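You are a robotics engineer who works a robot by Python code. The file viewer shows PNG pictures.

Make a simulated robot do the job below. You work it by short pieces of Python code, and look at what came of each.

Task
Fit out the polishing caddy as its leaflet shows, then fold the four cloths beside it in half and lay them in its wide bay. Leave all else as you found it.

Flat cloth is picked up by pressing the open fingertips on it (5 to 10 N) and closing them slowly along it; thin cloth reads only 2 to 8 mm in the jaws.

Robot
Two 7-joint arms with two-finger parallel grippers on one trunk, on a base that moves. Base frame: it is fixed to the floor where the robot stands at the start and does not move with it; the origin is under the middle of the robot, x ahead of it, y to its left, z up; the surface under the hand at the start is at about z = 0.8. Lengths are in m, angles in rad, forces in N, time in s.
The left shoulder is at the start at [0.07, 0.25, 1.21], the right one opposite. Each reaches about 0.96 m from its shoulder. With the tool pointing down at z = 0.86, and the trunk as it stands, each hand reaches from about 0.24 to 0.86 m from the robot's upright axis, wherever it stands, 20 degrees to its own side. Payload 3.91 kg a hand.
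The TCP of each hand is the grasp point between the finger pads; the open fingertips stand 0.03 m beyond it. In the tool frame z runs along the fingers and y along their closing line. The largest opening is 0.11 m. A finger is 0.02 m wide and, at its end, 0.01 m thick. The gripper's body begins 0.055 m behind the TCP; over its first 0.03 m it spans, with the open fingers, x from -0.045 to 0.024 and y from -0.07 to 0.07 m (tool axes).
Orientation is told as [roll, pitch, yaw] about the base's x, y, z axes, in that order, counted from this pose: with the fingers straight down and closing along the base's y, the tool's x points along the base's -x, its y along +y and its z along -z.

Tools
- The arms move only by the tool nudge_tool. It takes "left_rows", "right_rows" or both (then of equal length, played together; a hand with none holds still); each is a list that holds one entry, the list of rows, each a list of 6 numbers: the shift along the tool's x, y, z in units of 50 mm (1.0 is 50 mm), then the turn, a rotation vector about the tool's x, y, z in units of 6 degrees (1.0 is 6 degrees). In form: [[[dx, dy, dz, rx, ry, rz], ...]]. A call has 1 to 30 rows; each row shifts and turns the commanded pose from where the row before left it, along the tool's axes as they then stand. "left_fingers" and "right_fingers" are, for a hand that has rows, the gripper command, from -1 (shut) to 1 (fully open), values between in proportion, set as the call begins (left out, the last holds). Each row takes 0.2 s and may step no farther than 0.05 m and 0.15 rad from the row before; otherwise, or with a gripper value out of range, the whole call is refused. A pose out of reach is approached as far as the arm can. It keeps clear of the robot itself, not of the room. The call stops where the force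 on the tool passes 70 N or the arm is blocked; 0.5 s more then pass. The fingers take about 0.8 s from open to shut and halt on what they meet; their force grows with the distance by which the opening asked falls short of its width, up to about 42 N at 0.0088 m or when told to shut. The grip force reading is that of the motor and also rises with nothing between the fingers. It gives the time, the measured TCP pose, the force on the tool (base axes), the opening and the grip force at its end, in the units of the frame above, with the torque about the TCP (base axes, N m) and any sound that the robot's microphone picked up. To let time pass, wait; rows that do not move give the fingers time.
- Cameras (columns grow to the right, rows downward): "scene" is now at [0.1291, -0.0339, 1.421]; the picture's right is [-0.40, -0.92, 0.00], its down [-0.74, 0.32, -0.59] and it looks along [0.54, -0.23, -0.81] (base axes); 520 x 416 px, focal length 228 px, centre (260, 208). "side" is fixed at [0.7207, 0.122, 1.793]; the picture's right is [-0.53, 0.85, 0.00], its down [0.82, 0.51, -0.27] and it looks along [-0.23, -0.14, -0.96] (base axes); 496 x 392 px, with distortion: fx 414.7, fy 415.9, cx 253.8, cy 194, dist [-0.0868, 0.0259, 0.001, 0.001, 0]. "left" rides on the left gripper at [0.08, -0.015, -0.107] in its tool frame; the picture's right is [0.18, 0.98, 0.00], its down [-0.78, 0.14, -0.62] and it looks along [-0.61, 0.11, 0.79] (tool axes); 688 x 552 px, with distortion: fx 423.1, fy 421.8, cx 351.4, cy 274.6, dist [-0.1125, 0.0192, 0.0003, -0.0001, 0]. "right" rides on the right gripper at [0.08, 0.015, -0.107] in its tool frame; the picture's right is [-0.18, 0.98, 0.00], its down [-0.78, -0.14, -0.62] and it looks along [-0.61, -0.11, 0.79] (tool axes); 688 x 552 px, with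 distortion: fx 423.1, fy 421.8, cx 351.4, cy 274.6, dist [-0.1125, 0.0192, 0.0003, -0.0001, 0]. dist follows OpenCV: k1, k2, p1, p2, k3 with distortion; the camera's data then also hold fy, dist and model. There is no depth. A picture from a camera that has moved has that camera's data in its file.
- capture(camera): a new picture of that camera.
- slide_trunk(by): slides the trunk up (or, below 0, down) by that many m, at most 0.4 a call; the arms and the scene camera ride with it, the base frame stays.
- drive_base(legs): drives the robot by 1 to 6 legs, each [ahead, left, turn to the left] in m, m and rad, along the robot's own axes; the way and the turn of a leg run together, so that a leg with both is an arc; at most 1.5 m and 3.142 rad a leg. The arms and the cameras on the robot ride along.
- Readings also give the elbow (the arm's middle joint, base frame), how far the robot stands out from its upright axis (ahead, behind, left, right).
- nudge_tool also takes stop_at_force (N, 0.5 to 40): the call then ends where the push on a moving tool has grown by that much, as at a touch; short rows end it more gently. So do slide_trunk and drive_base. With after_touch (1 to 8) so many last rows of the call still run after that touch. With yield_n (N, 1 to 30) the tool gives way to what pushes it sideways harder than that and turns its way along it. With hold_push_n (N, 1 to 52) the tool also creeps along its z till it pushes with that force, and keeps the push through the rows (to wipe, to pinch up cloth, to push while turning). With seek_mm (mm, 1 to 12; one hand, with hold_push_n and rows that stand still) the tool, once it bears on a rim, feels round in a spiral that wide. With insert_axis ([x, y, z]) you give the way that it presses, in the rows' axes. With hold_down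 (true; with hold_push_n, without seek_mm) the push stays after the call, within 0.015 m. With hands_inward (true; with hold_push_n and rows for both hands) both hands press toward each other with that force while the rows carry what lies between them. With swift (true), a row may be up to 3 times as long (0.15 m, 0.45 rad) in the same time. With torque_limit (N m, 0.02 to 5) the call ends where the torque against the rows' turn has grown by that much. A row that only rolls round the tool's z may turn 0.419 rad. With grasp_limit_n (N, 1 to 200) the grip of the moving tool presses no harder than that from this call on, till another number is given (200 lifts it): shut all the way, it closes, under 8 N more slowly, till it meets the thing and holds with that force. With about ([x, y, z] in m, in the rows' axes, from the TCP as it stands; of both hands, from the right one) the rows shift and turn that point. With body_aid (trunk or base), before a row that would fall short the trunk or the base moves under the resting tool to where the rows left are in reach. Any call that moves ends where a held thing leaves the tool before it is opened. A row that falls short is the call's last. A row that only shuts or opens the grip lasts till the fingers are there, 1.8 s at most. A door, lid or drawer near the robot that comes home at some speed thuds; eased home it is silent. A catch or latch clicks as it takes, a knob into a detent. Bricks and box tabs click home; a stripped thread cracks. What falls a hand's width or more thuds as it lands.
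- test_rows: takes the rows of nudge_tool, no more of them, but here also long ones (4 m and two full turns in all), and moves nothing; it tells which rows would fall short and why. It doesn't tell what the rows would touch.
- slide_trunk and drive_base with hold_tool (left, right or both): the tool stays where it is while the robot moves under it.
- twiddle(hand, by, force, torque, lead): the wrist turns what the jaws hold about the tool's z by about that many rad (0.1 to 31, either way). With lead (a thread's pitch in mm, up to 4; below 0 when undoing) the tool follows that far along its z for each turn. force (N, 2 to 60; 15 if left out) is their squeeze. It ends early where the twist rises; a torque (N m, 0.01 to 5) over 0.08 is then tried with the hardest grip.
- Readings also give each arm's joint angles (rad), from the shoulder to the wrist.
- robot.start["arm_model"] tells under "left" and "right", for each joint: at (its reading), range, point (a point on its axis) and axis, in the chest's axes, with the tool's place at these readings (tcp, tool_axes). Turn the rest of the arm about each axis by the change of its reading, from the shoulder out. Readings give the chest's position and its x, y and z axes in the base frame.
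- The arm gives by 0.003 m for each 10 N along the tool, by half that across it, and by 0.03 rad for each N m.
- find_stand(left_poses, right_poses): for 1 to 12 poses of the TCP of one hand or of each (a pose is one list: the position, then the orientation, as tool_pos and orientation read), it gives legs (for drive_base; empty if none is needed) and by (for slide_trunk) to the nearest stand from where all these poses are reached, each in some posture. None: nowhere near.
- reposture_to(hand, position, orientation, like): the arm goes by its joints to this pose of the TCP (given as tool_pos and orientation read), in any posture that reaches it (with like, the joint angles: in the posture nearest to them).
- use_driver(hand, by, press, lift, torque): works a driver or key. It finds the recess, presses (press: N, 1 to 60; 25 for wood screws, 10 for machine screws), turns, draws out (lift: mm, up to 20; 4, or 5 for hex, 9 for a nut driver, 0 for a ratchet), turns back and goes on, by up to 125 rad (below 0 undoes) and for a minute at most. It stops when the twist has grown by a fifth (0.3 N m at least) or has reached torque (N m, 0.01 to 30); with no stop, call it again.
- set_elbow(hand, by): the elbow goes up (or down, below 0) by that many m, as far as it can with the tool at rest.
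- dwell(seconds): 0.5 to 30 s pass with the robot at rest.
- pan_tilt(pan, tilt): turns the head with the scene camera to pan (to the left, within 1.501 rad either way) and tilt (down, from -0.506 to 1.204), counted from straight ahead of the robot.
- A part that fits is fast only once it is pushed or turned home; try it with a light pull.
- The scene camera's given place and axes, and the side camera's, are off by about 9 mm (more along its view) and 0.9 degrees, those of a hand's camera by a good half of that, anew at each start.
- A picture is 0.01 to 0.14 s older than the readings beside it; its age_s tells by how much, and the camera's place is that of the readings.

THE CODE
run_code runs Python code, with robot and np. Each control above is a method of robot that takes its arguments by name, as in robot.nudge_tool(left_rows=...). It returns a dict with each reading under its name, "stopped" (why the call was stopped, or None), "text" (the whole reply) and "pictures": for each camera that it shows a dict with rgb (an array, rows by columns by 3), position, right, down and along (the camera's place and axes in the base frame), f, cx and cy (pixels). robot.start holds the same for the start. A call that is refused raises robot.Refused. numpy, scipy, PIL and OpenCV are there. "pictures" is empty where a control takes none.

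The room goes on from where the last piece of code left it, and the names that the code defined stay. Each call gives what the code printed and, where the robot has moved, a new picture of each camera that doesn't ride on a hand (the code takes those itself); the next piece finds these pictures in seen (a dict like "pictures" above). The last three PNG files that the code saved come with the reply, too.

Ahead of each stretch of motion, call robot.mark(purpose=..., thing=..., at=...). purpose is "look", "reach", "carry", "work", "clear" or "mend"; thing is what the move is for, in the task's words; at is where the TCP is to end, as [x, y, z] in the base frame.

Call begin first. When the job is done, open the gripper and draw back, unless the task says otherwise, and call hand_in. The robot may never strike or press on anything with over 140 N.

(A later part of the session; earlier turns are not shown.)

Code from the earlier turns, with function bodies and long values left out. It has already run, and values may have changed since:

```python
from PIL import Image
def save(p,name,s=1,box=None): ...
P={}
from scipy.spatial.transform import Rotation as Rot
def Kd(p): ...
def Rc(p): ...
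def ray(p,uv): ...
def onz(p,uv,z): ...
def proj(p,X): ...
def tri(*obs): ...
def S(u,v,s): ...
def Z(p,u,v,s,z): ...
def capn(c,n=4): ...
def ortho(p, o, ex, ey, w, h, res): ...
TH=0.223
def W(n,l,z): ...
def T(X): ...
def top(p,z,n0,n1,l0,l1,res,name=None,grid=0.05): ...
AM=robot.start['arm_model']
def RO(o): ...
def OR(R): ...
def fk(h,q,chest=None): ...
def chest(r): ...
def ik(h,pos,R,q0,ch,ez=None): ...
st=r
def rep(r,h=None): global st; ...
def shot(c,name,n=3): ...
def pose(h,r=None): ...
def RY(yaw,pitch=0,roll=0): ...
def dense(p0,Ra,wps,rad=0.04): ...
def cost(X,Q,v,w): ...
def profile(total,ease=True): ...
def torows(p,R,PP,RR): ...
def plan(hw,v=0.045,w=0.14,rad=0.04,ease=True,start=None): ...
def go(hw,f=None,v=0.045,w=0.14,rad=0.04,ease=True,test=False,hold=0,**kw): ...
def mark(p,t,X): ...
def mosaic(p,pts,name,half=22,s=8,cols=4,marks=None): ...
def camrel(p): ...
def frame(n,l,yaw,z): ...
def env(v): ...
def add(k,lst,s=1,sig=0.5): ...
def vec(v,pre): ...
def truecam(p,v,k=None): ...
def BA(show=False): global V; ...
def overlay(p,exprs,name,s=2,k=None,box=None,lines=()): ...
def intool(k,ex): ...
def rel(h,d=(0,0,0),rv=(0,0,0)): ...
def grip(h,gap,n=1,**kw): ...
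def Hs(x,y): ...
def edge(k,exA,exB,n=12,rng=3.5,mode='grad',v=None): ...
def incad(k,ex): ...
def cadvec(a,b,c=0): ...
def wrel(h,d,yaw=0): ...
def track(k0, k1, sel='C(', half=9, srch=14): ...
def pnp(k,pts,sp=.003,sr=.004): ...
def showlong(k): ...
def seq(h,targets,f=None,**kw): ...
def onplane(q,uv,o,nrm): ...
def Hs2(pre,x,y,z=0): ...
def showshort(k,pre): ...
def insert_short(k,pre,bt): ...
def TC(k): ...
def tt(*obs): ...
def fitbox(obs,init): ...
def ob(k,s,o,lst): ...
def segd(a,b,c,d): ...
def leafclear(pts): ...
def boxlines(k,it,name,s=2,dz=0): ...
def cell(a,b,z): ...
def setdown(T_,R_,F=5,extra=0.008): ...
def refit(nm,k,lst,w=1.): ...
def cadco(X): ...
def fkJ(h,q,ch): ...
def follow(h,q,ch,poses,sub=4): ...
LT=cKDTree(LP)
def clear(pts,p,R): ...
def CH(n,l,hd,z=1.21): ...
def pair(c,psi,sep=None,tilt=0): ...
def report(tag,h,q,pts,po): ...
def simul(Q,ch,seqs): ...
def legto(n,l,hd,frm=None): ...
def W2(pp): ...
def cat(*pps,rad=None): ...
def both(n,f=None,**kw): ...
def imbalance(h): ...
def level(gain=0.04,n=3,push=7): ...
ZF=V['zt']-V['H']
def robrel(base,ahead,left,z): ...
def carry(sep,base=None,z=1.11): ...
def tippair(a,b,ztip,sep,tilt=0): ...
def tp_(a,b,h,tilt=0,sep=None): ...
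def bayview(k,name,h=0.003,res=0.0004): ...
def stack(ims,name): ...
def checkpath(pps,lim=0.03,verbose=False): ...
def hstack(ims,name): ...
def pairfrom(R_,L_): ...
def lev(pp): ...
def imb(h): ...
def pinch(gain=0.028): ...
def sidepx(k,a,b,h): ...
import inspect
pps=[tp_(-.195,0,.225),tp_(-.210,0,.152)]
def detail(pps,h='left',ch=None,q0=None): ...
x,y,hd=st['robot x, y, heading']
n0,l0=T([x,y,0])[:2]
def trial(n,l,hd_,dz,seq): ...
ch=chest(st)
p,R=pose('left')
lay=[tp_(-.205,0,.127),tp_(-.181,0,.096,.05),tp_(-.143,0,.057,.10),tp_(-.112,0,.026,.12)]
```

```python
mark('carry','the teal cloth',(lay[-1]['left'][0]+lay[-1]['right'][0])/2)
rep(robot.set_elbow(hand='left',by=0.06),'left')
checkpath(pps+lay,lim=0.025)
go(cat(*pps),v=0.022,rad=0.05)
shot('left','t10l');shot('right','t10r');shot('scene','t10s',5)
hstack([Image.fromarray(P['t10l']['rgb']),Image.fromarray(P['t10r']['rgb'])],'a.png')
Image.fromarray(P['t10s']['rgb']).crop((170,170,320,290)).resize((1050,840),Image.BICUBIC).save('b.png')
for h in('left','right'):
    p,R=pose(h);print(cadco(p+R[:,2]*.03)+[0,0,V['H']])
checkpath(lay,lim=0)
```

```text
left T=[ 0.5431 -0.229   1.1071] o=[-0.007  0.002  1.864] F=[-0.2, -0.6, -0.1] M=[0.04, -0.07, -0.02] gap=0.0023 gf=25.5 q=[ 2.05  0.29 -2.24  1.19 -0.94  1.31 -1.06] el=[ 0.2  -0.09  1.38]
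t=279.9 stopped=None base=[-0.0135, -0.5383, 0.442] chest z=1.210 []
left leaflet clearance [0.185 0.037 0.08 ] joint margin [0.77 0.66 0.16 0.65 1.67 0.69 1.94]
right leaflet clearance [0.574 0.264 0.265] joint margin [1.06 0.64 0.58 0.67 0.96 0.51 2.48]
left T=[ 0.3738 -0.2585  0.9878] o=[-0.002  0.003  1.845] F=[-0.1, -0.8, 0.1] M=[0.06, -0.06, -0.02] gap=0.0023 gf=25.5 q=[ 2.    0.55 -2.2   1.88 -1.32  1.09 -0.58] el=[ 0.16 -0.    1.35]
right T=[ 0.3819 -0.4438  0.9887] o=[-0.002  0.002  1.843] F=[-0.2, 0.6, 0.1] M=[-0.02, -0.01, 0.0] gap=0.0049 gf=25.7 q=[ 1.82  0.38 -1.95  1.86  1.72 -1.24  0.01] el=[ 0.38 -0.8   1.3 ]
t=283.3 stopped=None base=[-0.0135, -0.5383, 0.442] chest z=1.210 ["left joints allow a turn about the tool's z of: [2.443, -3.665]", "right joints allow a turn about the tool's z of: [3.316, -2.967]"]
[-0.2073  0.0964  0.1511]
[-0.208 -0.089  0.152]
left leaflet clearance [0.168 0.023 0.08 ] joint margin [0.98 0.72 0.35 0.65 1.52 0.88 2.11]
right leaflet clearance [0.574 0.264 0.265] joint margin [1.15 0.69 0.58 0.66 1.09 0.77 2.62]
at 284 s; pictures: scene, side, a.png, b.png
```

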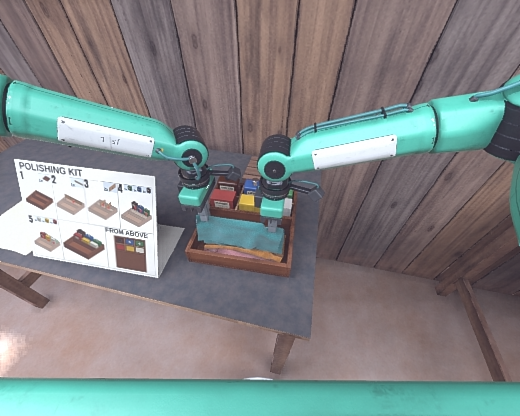

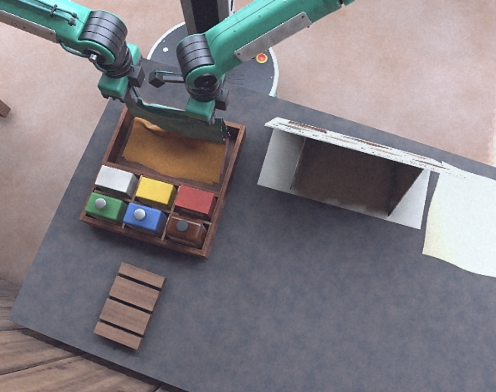

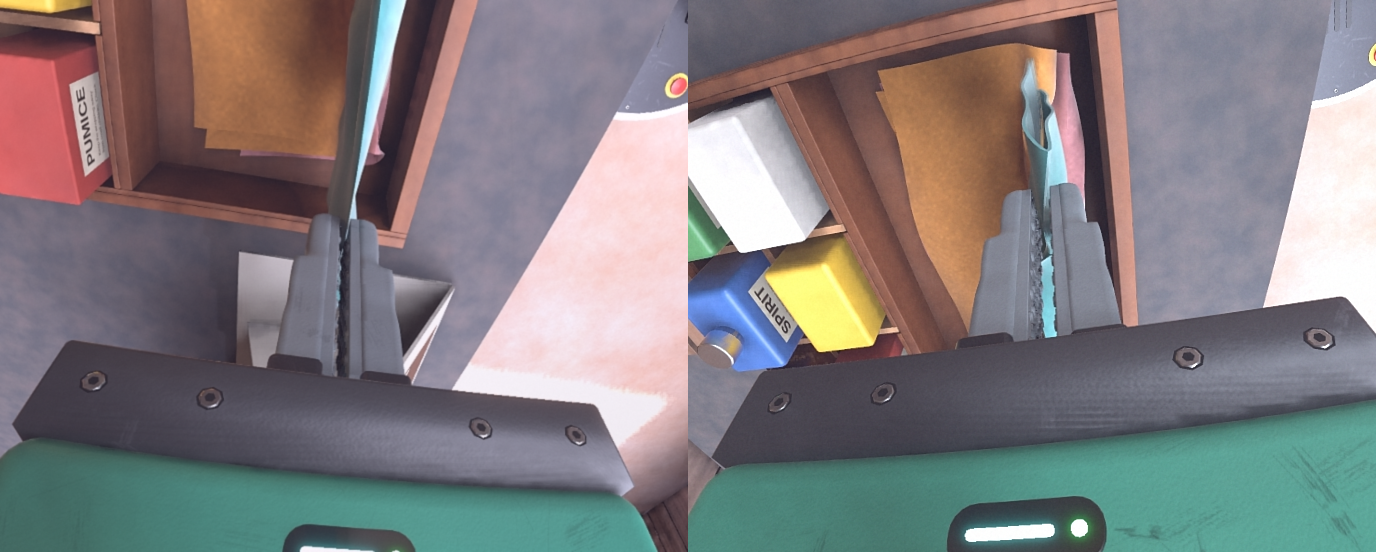

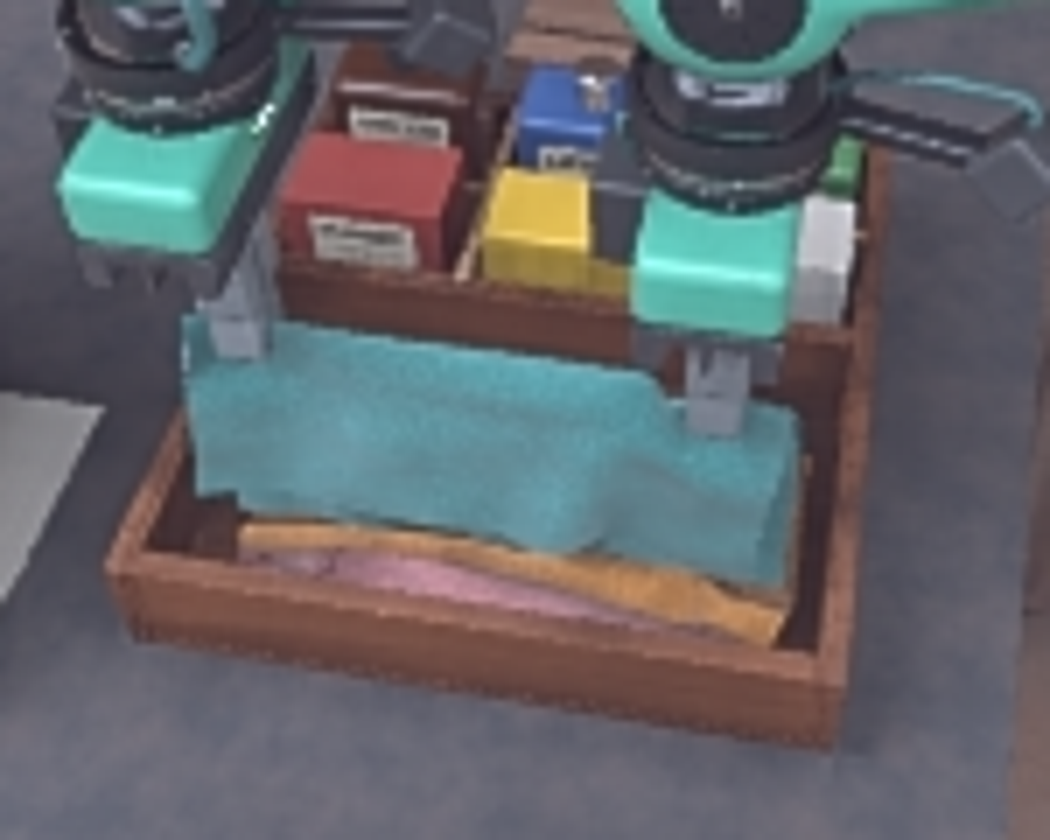

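```python
lay=[tp_(-.207,0,.131),tp_(-.183,0,.099,.04),tp_(-.145,0,.058,.09),tp_(-.112,0,.026,.12)]
go(cat(*lay[:3]),v=0.012,rad=0.03)
shot('left','t11l');shot('right','t11r');shot('scene','t11s',5)
hstack([Image.fromarray(P['t11l']['rgb']),Image.fromarray(P['t11r']['rgb'])],'a.png')
Image.fromarray(P['t11s']['rgb']).crop((70,130,320,290)).resize((1250,800),Image.BICUBIC).save('b.png')
checkpath(lay[3:],lim=0)
```

```text
left T=[ 0.4417 -0.2561  0.8951] o=[0.089 0.    1.839] F=[-0.5, -0.3, 0.5] M=[0.0, -0.13, -0.01] gap=0.0023 gf=25.8 q=[ 1.77  0.4  -2.2   1.53 -1.26  1.1  -0.77] el=[ 0.21 -0.04  1.27]
right T=[ 0.4515 -0.4417  0.8946] o=[0.087 0.    1.843] F=[0.3, 0.4, 0.1] M=[-0.02, 0.05, 0.0] gap=0.0049 gf=25.7 q=[ 1.63  0.33 -1.98  1.56  1.72 -1.2  -0.24] el=[ 0.39 -0.78  1.23]
t=287.3 stopped=None base=[-0.0135, -0.5383, 0.442] chest z=1.210 ["left joints allow a turn about the tool's z of: [2.269, -3.84]", "right joints allow a turn about the tool's z of: [3.316, -2.618]"]
left leaflet clearance [0.168 0.023 0.081] joint margin [1.21 0.72 0.37 1.   1.6  0.88 2.11]
right leaflet clearance [0.575 0.266 0.266] joint margin [1.34 0.7  0.59 0.97 1.1  0.8  2.62]
at 287 s; pictures: scene, side, a.png, b.png
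```

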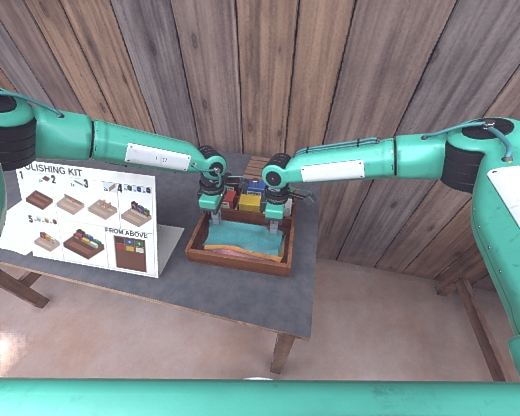

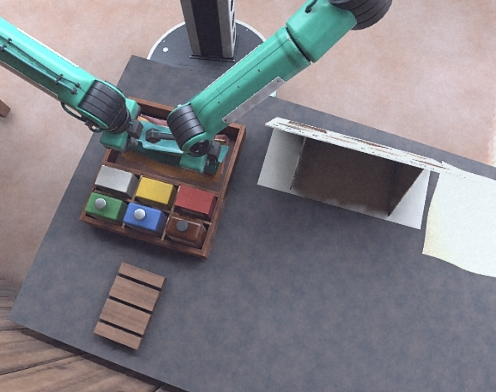

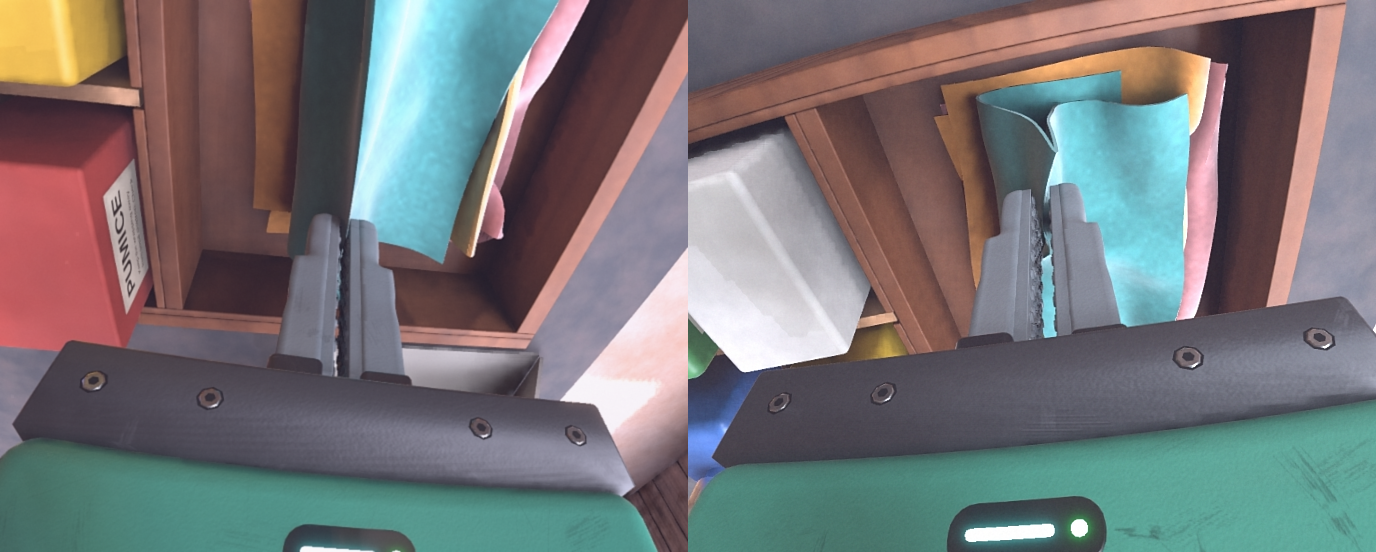

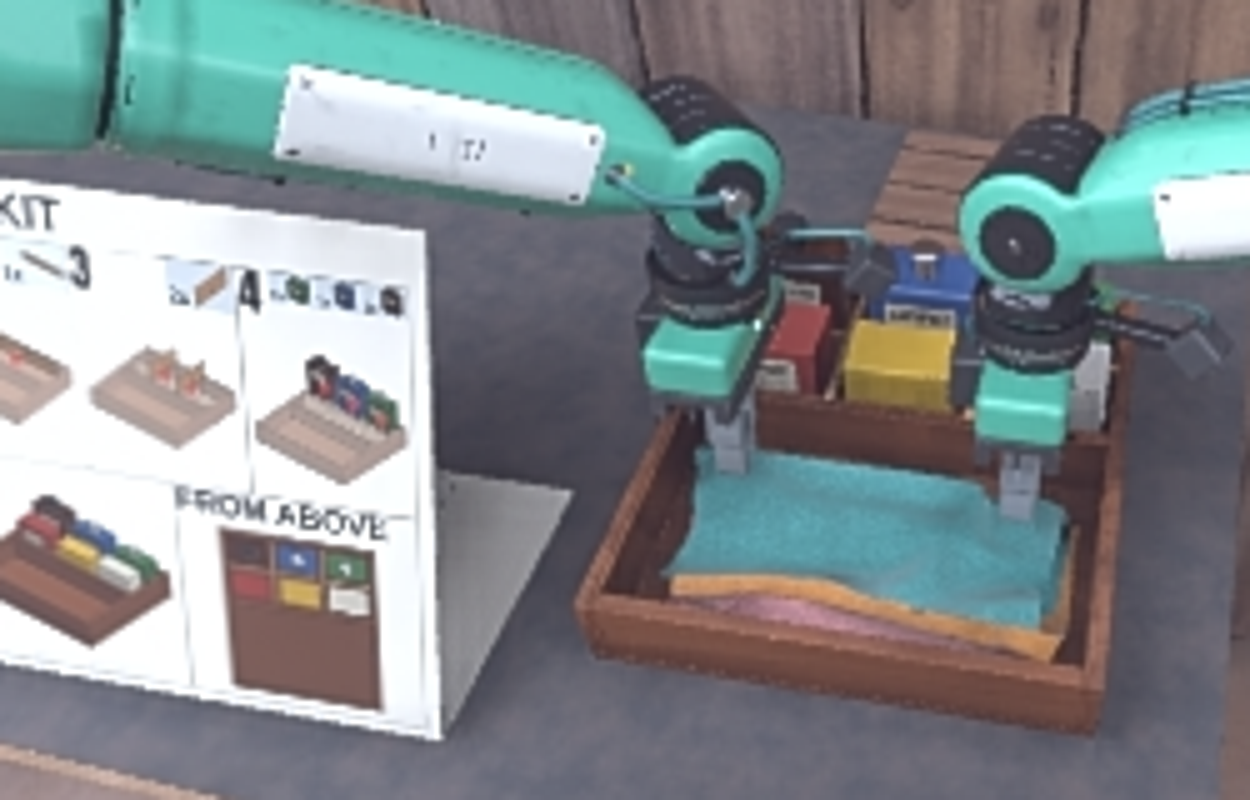

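```python
ims=[bayview('t11r',None,0.012),bayview('t11r',None,0.03)]
stack(ims,'a.png')
ims=[bayview('t11l',None,0.012),bayview('t11l',None,0.03)]
stack(ims,'b.png')
for k,uvs in (('t11r',[(1121-688,71),(1188-688,95),(978-688,96),(1209-688,58)]),('t11l',[(443,263),(289,255),(472,257)])):
    q=truecam(P[k],V,None)
    for uv in uvs: print(k,uv,[cadco(onz(q,uv,ZF+h))[:2].round(3) for h in(.01,.02,.03,.04)])
```

```text
t11r (433, 71) [array([-0.184, -0.123]), array([-0.182, -0.125]), array([-0.18 , -0.128]), array([-0.177, -0.13 ])]
t11r (500, 95) [array([-0.214, -0.108]), array([-0.21 , -0.111]), array([-0.206, -0.114]), array([-0.202, -0.117])]
t11r (290, 96) [array([-0.123, -0.125]), array([-0.124, -0.127]), array([-0.125, -0.129]), array([-0.126, -0.131])]
t11r (521, 58) [array([-0.223, -0.122]), array([-0.219, -0.124]), array([-0.214, -0.127]), array([-0.21 , -0.129])]
t11l (443, 263) [array([-0.21 ,  0.136]), array([-0.205,  0.129]), array([-0.2  ,  0.122]), array([-0.195,  0.115])]
t11l (289, 255) [array([-0.125,  0.141]), array([-0.124,  0.133]), array([-0.124,  0.126]), array([-0.124,  0.119])]
t11l (472, 257) [array([-0.226,  0.13 ]), array([-0.22 ,  0.123]), array([-0.214,  0.116]), array([-0.208,  0.109])]
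at 287 s; pictures: a.png, b.png
```

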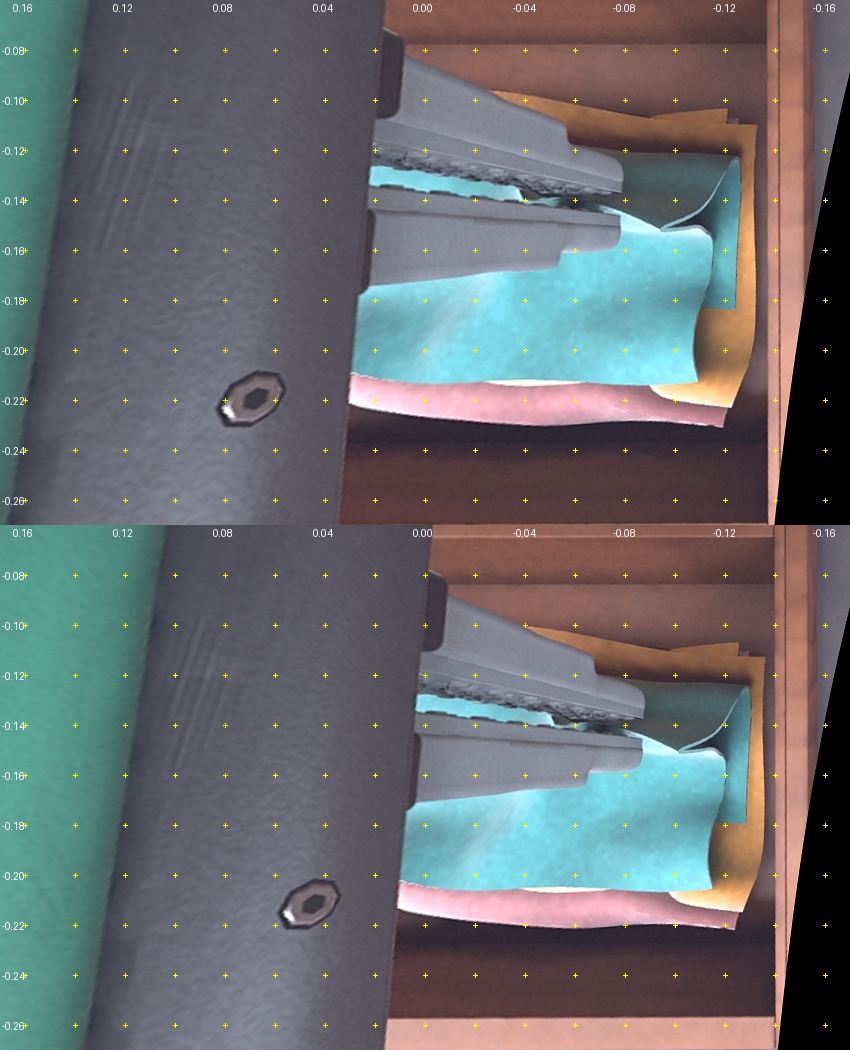

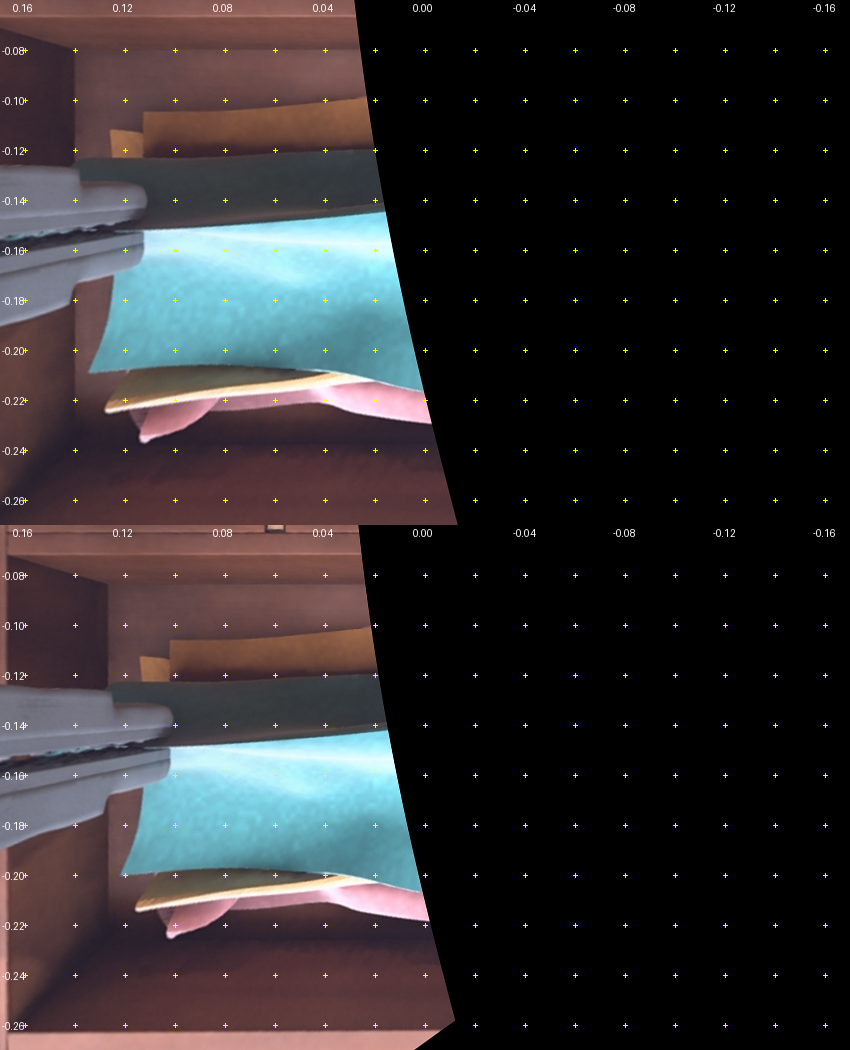

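```python
def tp2(L,R_): 
    return {'left':tp_(L[0],0,L[1],L[2])['left'],'right':tp_(R_[0],0,R_[1],R_[2])['right']}
lay=[tp2((-.128,.043,.07),(-.123,.048,.07)),tp2((-.111,.029,.02),(-.101,.037,.02)),tp2((-.109,.020,0),(-.102,.020,0))]
checkpath(lay,lim=0.018)
go(cat(*lay),v=0.011,rad=0.01,stop_at_force=8)
shot('left','t12l');shot('right','t12r');shot('scene','t12s',5)
hstack([Image.fromarray(P['t12l']['rgb']),Image.fromarray(P['t12r']['rgb'])],'a.png')
Image.fromarray(P['t12s']['rgb']).crop((70,130,320,290)).resize((1250,800),Image.BICUBIC).save('b.png')
```

```text
left leaflet clearance [0.177 0.022 0.081] joint margin [1.21 0.75 0.35 1.   1.53 0.91 2.2 ]
right leaflet clearance [0.577 0.266 0.266] joint margin [1.34 0.7  0.55 0.97 1.13 0.81 2.7 ]
left T=[ 0.4746 -0.2538  0.8562] o=[ 0.005 -0.005  1.838] F=[0.4, -0.3, 0.7] M=[-0.01, 0.02, -0.02] gap=0.0023 gf=26.5 q=[ 1.69  0.36 -2.21  1.42 -1.34  1.01 -0.78] el=[ 0.23 -0.06  1.24]
right T=[ 0.491  -0.4404  0.8561] o=[ 0.005 -0.005  1.838] F=[-0.1, 0.5, 0.7] M=[-0.02, 0.02, 0.0] gap=0.0049 gf=25.9 q=[ 1.58  0.3  -2.02  1.44  1.64 -1.13 -0.28] el=[ 0.39 -0.77  1.2 ]
t=290.4 stopped=None base=[-0.0135, -0.5383, 0.442] chest z=1.210 ["left joints allow a turn about the tool's z of: [2.094, -3.84]", "right joints allow a turn about the tool's z of: [3.316, -2.618]"]
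at 290 s; pictures: scene, side, a.png, b.png
```

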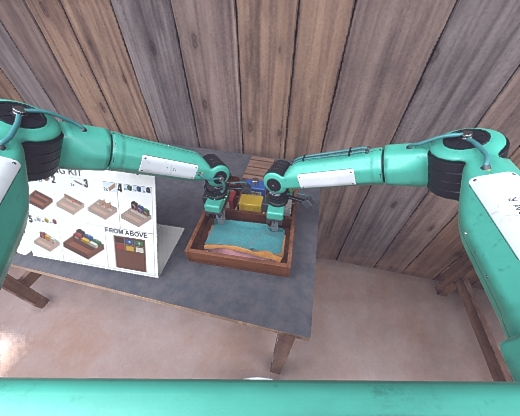

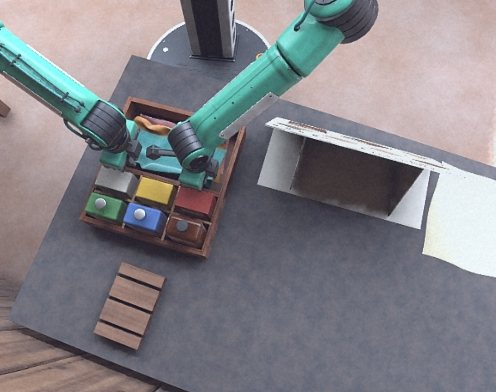

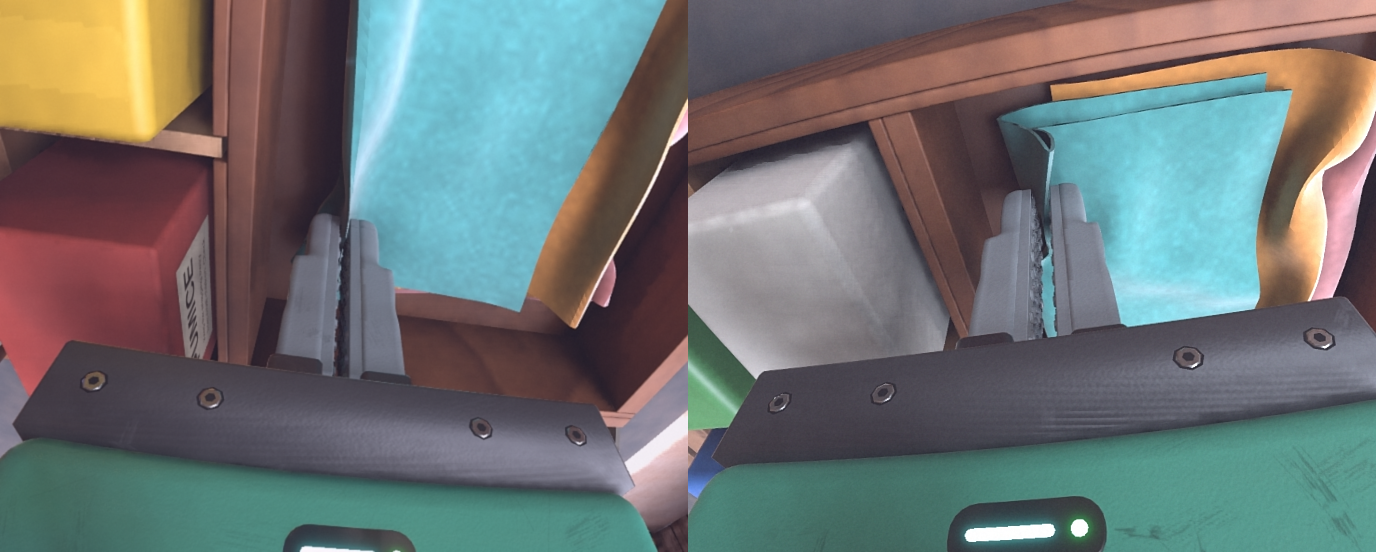

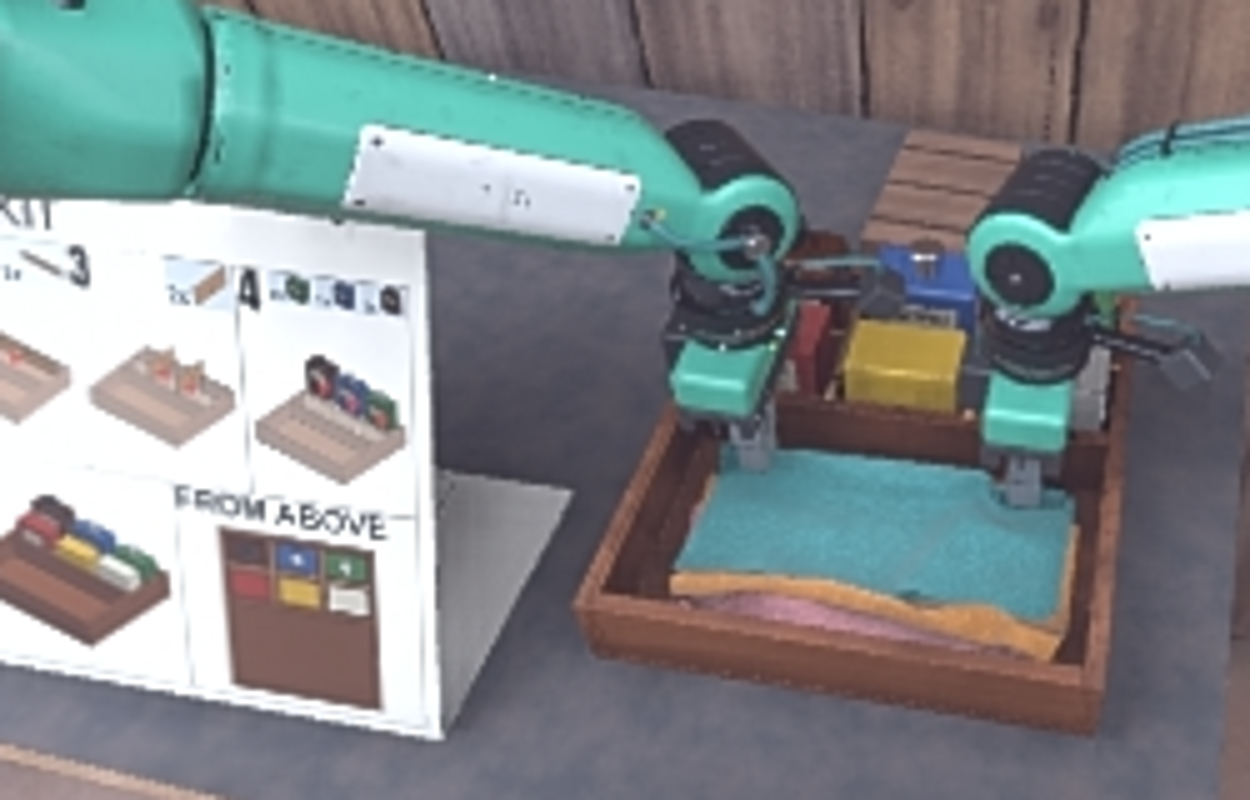

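```python
up=[tp2((-.108,.045,0),(-.100,.045,0)),tp_(-.135,0,.125)]
mark('clear','the teal cloth',(up[-1]['left'][0]+up[-1]['right'][0])/2)
both(2,f=0.015,grasp_limit_n=200)
go(cat(*up),v=0.02,rad=0.02)
shot('left','t13l');shot('right','t13r');shot('scene','t13s',5)
hstack([Image.fromarray(P['t13l']['rgb']),Image.fromarray(P['t13r']['rgb'])],'a.png')
Image.fromarray(P['t13s']['rgb']).crop((170,170,320,290)).resize((1050,840),Image.BICUBIC).save('b.png')
```

```text
left T=[ 0.4747 -0.2537  0.8561] o=[ 0.005 -0.004  1.838] F=[0.3, -0.1, 0.4] M=[0.02, 0.03, -0.01] gap=0.0152 gf=0.0 q=[ 1.69  0.36 -2.21  1.42 -1.34  1.01 -0.78] el=[ 0.23 -0.06  1.24]
right T=[ 0.4908 -0.44    0.8562] o=[ 0.007 -0.005  1.836] F=[-0.2, 0.4, 0.4] M=[-0.06, -0.02, 0.0] gap=0.0148 gf=0.1 q=[ 1.58  0.3  -2.02  1.44  1.65 -1.13 -0.28] el=[ 0.39 -0.76  1.21]
t=291.1 stopped=None base=[-0.0135, -0.5383, 0.442] chest z=1.210 ["left joints allow a turn about the tool's z of: [2.094, -3.84]", "right joints allow a turn about the tool's z of: [3.316, -2.618]"]
left T=[ 0.449  -0.2552  0.9621] o=[-0.003  0.003  1.847] F=[0.1, 0.0, 0.1] M=[0.01, 0.0, 0.0] gap=0.0152 gf=0.1 q=[ 1.88  0.44 -2.17  1.61 -1.28  1.11 -0.72] el=[ 0.19 -0.03  1.31]
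right T=[ 0.4576 -0.4405  0.9619] o=[-0.002  0.002  1.845] F=[0.1, 0.1, -0.1] M=[-0.02, 0.02, 0.0] gap=0.0148 gf=0.1 q=[ 1.75  0.35 -1.96  1.63  1.72 -1.24 -0.19] el=[ 0.38 -0.79  1.27]
t=293.2 stopped=None base=[-0.0135, -0.5383, 0.442] chest z=1.210 ["left joints allow a turn about the tool's z of: [2.269, -3.84]", "right joints allow a turn about the tool's z of: [3.491, -2.793]"]
at 293 s; pictures: scene, side, a.png, b.png
```

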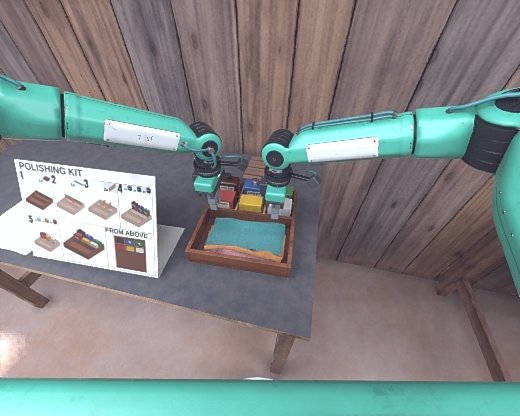

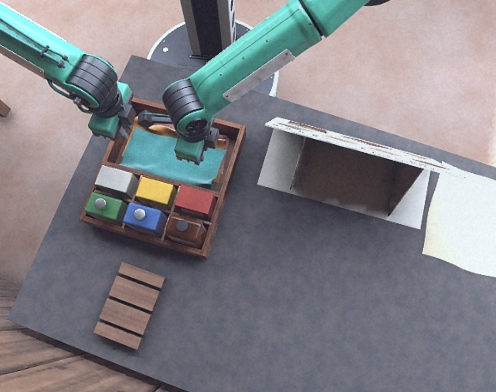

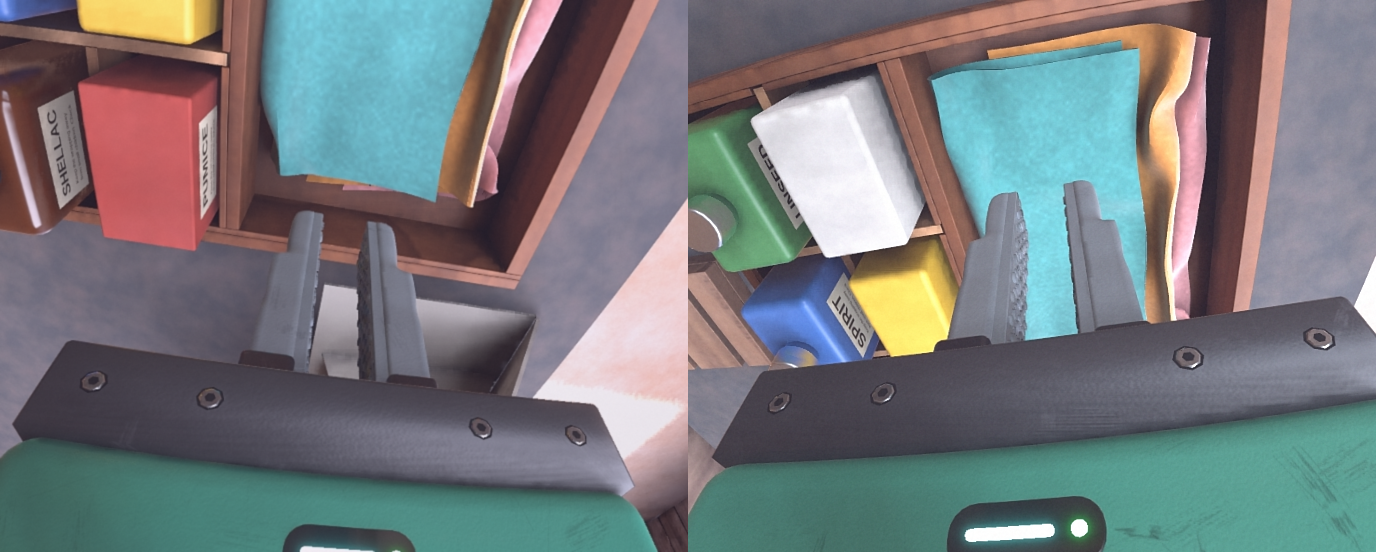

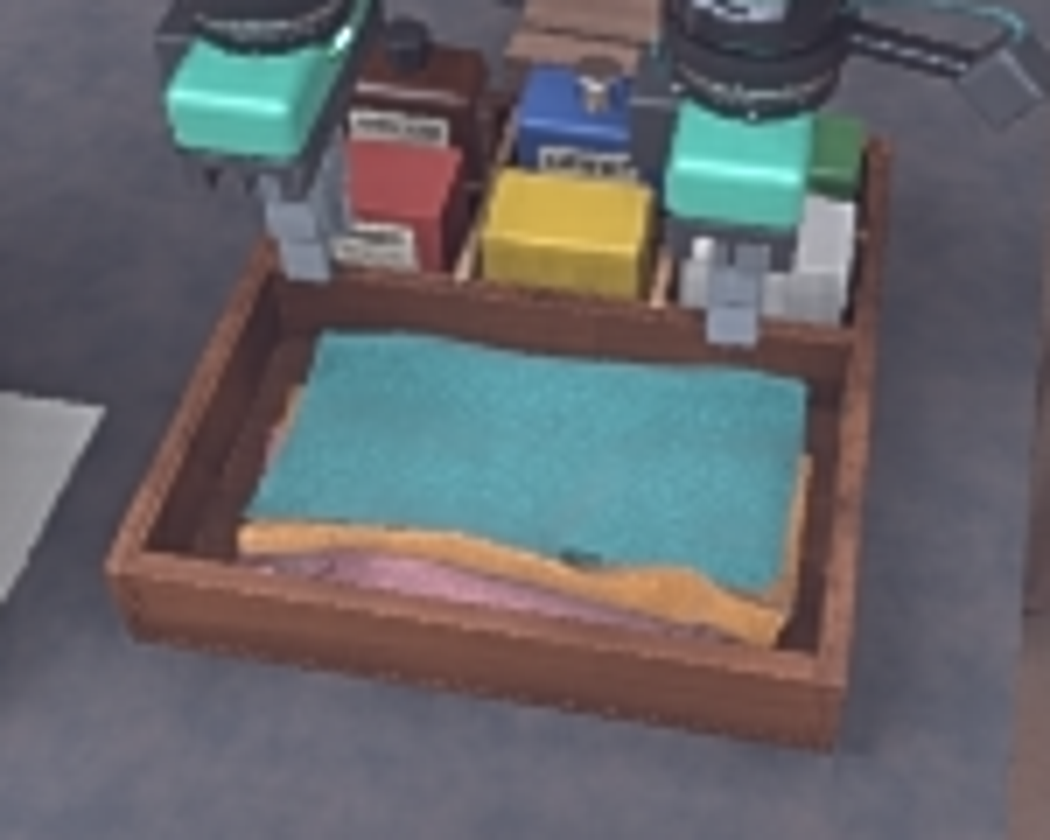

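```python
PSI=TH-np.pi/2;SEP=0.195;CC=(0.349,0.43)
def basexy(n,l,hd): X=W(n,l,0); return (X[0],X[1],hd)
def relpair(pp,b_from,b_to):
    Rz=Rot.from_euler('z',b_to[2]-b_from[2]).as_matrix()
    return {h:(Rz@(p-[b_from[0],b_from[1],0])+[b_to[0],b_to[1],0],Rz@R) for h,(p,R) in pp.items()}
def segd(a,b,c,d):
    t=np.linspace(0,1,15)[:,None];A=a+(b-a)*t;B=c+(d-c)*t;return np.linalg.norm(A[:,None]-B[None],axis=2).min()
def run(Q,ch,seq,tag,k=5):
    Q=dict(Q);res={}
    for h in Q:
        p0,R0,_=fk(h,np.array(Q[h]),ch);X,Qr=dense(p0,R0,[pp[h] for pp in seq]);idx=np.linspace(0,len(X)-1,k*len(seq)+1).astype(int)
        poses=[(X[i],Qr[int(i)].as_matrix()) for i in idx];o=follow(h,Q[h],ch,poses)
        c=np.array([clear(pts,*po) for (q,pts),po in zip(o,poses)]);qs=np.array([q for q,_ in o]);rg=np.array(AM[h]['range'])
        m=np.minimum(qs-rg[:,0],rg[:,1]-qs).min(0)
        print('  ',tag,h,'clear',c.min(0).round(3),'margin %.2f j%d'%(m.min(),m.argmin()+1),'q',qs[-1].round(2),'el',T(o[-1][1][3]).round(2));Q[h]=qs[-1];res[h]=o
    print('      forearms apart',min(segd(a[1][3],a[1][5],b[1][3],b[1][5]) for a,b in zip(res['left'],res['right'])).round(3))
    return Q
b0=st['robot x, y, heading'];Q0={h:st[h+'_joint angles'] for h in('left','right')}
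for n,l,dh in((-.16,.76,-.6),(-.2,.72,-.45),(-.22,.62,-.3),(-.2,.8,-.75)):
    print(n,l,dh);b1=basexy(n,l,TH+dh)
    pre=pair(W(*CC,1.15),PSI,SEP)
    Q=run(Q0,chest(st),[relpair(pre,b1,b0)],'travel')
    Q=run(Q,CH(n,l,TH+dh),[pair(W(*CC,.829),PSI,SEP)],'down')
```

```text
-0.16 0.76 -0.6
   travel left clear [0.251 0.091 0.079] margin 0.39 j3 q [ 1.98  0.27 -1.93  1.22 -1.12  1.49 -1.67] el [ 0.22 -0.1   1.36]
   travel right clear [0.614 0.273 0.25 ] margin 0.59 j6 q [ 2.08  0.4  -1.85  1.78  2.01 -1.42  0.68] el [ 0.34 -0.81  1.39]
      forearms apart 0.175
   down left clear [0.421 0.11  0.088] margin 0.46 j3 q [ 1.54  0.19 -2.1   1.11 -1.34  1.08 -1.67] el [0.4  0.76 1.19]
   down right clear [0.325 0.122 0.081] margin 0.41 j3 q [ 1.62  0.28 -2.16  1.69  1.55 -1.    0.8 ] el [0.02 0.22 1.22]
      forearms apart 0.193
-0.2 0.72 -0.45
   travel left clear [0.251 0.091 0.079] margin 0.39 j3 q [ 1.93  0.12 -1.9   1.03 -1.12  1.53 -1.85] el [ 0.24 -0.15  1.35]
   travel right clear [0.614 0.273 0.256] margin 0.59 j6 q [ 2.09  0.45 -1.88  1.8   2.01 -1.42  0.78] el [ 0.34 -0.83  1.39]
      forearms apart 0.169
   down left clear [0.411 0.11  0.087] margin 0.45 j2 q [ 1.49  0.05 -2.07  0.91 -1.31  1.14 -1.87] el [0.33 0.75 1.17]
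   down right clear [0.306 0.12  0.081] margin 0.39 j3 q [ 1.63  0.33 -2.17  1.71  1.55 -0.99  0.91] el [0.05 0.2  1.22]
      forearms apart 0.185
-0.22 0.62 -0.3
   travel left clear [0.251 0.091 0.079] margin 0.39 j3 q [ 1.94  0.15 -1.88  1.1  -1.13  1.52 -1.95] el [ 0.24 -0.14  1.35]
   travel right clear [0.614 0.273 0.247] margin 0.61 j3 q [ 2.11  0.41 -1.87  1.85  2.03 -1.39  1.01] el [ 0.34 -0.82  1.4 ]
      forearms apart 0.163
   down left clear [0.403 0.11  0.087] margin 0.47 j2 q [ 1.5   0.07 -2.06  0.99 -1.34  1.12 -1.96] el [0.3  0.73 1.17]
   down right clear [0.254 0.112 0.081] margin 0.37 j3 q [ 1.65  0.28 -2.2   1.76  1.54 -0.96  1.16] el [0.11 0.16 1.23]
      forearms apart 0.178
-0.2 0.8 -0.75
   travel left clear [0.251 0.091 0.054] margin 0.39 j3 q [ 1.98  0.38 -1.98  1.14 -1.13  1.51 -1.72] el [ 0.2  -0.05  1.35]
   travel right clear [0.598 0.27  0.199] margin 0.55 j6 q [ 2.    0.18 -1.82  1.47  2.01 -1.46  0.46] el [ 0.36 -0.72  1.37]
      forearms apart 0.18
   down left clear [0.418 0.11  0.088] margin 0.46 j3 q [ 1.53  0.31 -2.11  1.02 -1.3   1.09 -1.74] el [0.37 0.75 1.18]
   down right clear [0.366 0.122 0.081] margin 0.47 j3 q [ 1.56  0.08 -2.1   1.38  1.68 -1.05  0.51] el [-0.04  0.29  1.2 ]
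      forearms apart 0.192
at 293 s; pictures: none, as the robot has not moved
```

```python
q=truecam(P['t13s'],V,None)
print('other trestle',[T(onz(q,uv,0.0))[:2].round(2) for uv in((437,292),(462,282),(498,376),(275,371))])
CS=(-.18,.68,TH-.42); b1=basexy(*CS)
pre=pair(W(*CC,1.17),PSI,SEP); trav=relpair(pre,b1,b0)
def drivecheck(pp,bfrom,leg,hang=0.0,Q=None):
    x,y,h=bfrom;m=1;mb=1;where=None
    for i in range(40):
        hh=h+leg[2]*(i+.5)/40;x+=(np.cos(hh)*leg[0]-np.sin(hh)*leg[1])/40;y+=(np.sin(hh)*leg[0]+np.cos(hh)*leg[1])/40
        b=(x,y,h+leg[2]*(i+1)/40);r=relpair(pp,bfrom,b);L,R_=r['left'][0],r['right'][0]
        pts=np.array([L+(R_-L)*s+[0,0,-.03-d] for s in np.linspace(-.17,1.17,9) for d in np.linspace(0,hang,4)])
        d=LT.query(pts)[0].min()
        if Q is not None:
            ch=(np.array([x,y,1.21]),Rot.from_euler('z',b[2]).as_matrix())
            for hn in Q:
                p_,R2,pt=fk(hn,np.array(Q[hn]),ch);d=min(d,clear(pt,p_,R2).min())
        if d<m: m=d;where=(T(L).round(2),T(R_).round(2))
        t=T([x,y,0])[:2];mb=min(mb,np.linalg.norm(t-[.205,-.5]),np.linalg.norm(t-[.218,.9]))
    print('   drive: leaflet',round(m,3),where,'feet',round(mb,3),'end',t.round(3))
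Q=run(Q0,chest(st),[trav],'travel'); leg=legto(*CS);print(leg);drivecheck(trav,b0,leg,0,Q)
Q=run(Q,CH(*CS),[pair(W(*CC,.829),PSI,SEP)],'down')
BAY2=(-.15,-.61,0.53);b2=basexy(*BAY2)
def carry2(sep,base,z): return pair(robrel(base,0.72,0.03,z),base[2]-0.26,sep)
for z in(1.11,):
    cp=carry2(.189,b1,z);print(T(cp['left'][0]),T(cp['right'][0]))
    Q2=run(Q,CH(*CS),[pair(W(*CC,.99),PSI,.189),pair(W(.48,.46,1.06),PSI+.45,.189),cp],'lift')
    lg=legto(*BAY2,frm=b1);print(lg);drivecheck(cp,b1,lg,0.125,Q2)
    r=relpair(cp,b1,b2);print(cadco(r['left'][0]),cadco(r['right'][0]))
    Q3=run(Q2,CH(*BAY2),[tp_(-.195,0,.225),tp_(-.210,0,.152),tp_(-.145,0,.058,.09),tp_(-.108,0,.024,0)],'lay')
```

```text
other trestle [array([ 0.86, -1.48]), array([ 0.97, -1.67]), array([ 0.45, -1.65]), array([ 0.22, -0.54])]
   travel left clear [0.251 0.091 0.079] margin 0.39 j3 q [ 1.99  0.2  -1.88  1.19 -1.11  1.53 -1.8 ] el [ 0.23 -0.12  1.37]
   travel right clear [0.614 0.273 0.256] margin 0.59 j6 q [ 2.14  0.45 -1.85  1.87  2.06 -1.42  0.89] el [ 0.33 -0.83  1.41]
      forearms apart 0.168
[-0.17103605801021834, 1.2116347784938508, -0.639]
   drive: leaflet 0.073 (array([ 0.42, -0.  ,  1.17]), array([ 0.24, -0.07,  1.17])) feet 0.348 end [-0.18  0.68]
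   down left clear [0.415 0.11  0.088] margin 0.48 j6 q [ 1.53  0.12 -2.09  1.11 -1.36  1.09 -1.78] el [0.36 0.75 1.19]
   down right clear [0.274 0.116 0.081] margin 0.37 j3 q [ 1.65  0.31 -2.2   1.8   1.51 -0.97  1.07] el [0.09 0.17 1.23]
      forearms apart 0.188
[0.5491 0.4873 1.11  ] [0.4302 0.3403 1.11  ]
   lift left clear [0.415 0.109 0.087] margin 0.48 j3 q [ 1.9   0.24 -2.02  0.99 -1.1   1.46 -1.18] el [0.36 0.8  1.33]
   lift right clear [0.274 0.116 0.074] margin 0.37 j3 q [ 1.86  0.26 -1.85  1.18  1.91 -1.5  -0.44] el [0.09 0.2  1.32]
      forearms apart 0.182
[0.10509757781132818, -1.3150160643289326, 0.727]
   drive: leaflet 0.009 (array([0.48, 0.23, 1.11]), array([0.4 , 0.05, 1.11])) feet 0.372 end [-0.15 -0.61]
[-0.059   0.0784  0.2552] [-0.0591 -0.1106  0.2552]
   lay left clear [0.21  0.042 0.08 ] margin 0.41 j3 q [ 1.62  0.32 -2.15  1.16 -1.28  1.08 -1.08] el [ 0.17 -0.13  1.22]
   lay right clear [0.58  0.265 0.266] margin 0.51 j6 q [ 1.56  0.2  -2.01  1.24  1.71 -1.15 -0.29] el [ 0.38 -0.76  1.2 ]
      forearms apart 0.186
at 293 s; pictures: none, as the robot has not moved
```

```python
mark('reach','the cream cloth',W(*CC,.837))
checkpath([trav])
go(W2(trav),f=0.052)
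leg=legto(*CS);drivecheck({h:pose(h) for h in('left','right')},st['robot x, y, heading'],leg,0,{h:st[h+'_joint angles'] for h in('left','right')})
rep(robot.drive_base(legs=[leg]))
shot('left','c0l');shot('right','c0r');shot('scene','c0s',5);shot('side','c0d',5)
hstack([Image.fromarray(P['c0l']['rgb']),Image.fromarray(P['c0r']['rgb'])],'a.png')
hstack([top(truecam(P[k],V,None),0.799,0.17,0.53,0.25,0.61,0.0008,None) for k in('c0s','c0l','c0r')],'b.png')
Image.fromarray(P['c0d']['rgb']).crop((70,70,290,290)).resize((1100,1100),Image.BICUBIC).save('c.png')
```

```text
left leaflet clearance [0.248 0.09  0.08 ] joint margin [0.98 0.6  0.39 0.92 1.59 0.48 1.21]
right leaflet clearance [0.613 0.274 0.256] joint margin [0.82 0.76 0.61 0.64 0.8  0.59 2.11]
left T=[ 0.5192 -0.3503  1.1692] o=[0.    0.003 0.857] F=[-0.2, -0.5, 0.2] M=[0.08, -0.03, 0.0] gap=0.0524 gf=0.0 q=[ 2.    0.21 -1.88  1.22 -1.11  1.52 -1.79] el=[ 0.22 -0.12  1.37]
right T=[ 0.3632 -0.4652  1.1694] o=[0.003 0.002 0.862] F=[0.3, 0.4, 0.2] M=[-0.06, 0.04, 0.0] gap=0.0521 gf=0.1 q=[ 2.15  0.44 -1.85  1.88  2.07 -1.41  0.9 ] el=[ 0.33 -0.83  1.41]
t=296.1 stopped=None base=[-0.0135, -0.5383, 0.442] chest z=1.212 ["left joints allow a turn about the tool's z of: [1.222, -5.061]", "right joints allow a turn about the tool's z of: [2.618, -4.014]"]
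   drive: leaflet 0.072 (array([0.42, 0.21, 1.17]), array([0.22, 0.18, 1.17])) feet 0.348 end [-0.18  0.68]
left T=[0.4439 0.4384 1.1695] o=[-0.002  0.003  0.23 ] F=[0.0, -0.3, 0.6] M=[0.05, -0.01, 0.0] gap=0.0524 gf=0.1 q=[ 2.    0.21 -1.88  1.22 -1.11  1.53 -1.79] el=[0.34 0.8  1.37]
right T=[0.2501 0.4369 1.1695] o=[0.003 0.002 0.234] F=[0.1, 0.1, 0.3] M=[-0.03, 0.03, 0.0] gap=0.0521 gf=0.0 q=[ 2.15  0.44 -1.85  1.88  2.07 -1.41  0.9 ] el=[0.01 0.16 1.41]
t=302.2 stopped=None base=[-0.3299, 0.6226, -0.191] chest z=1.211 ['cut short: leg 1']
at 302 s; pictures: scene, side, a.png, b.png, c.png
```

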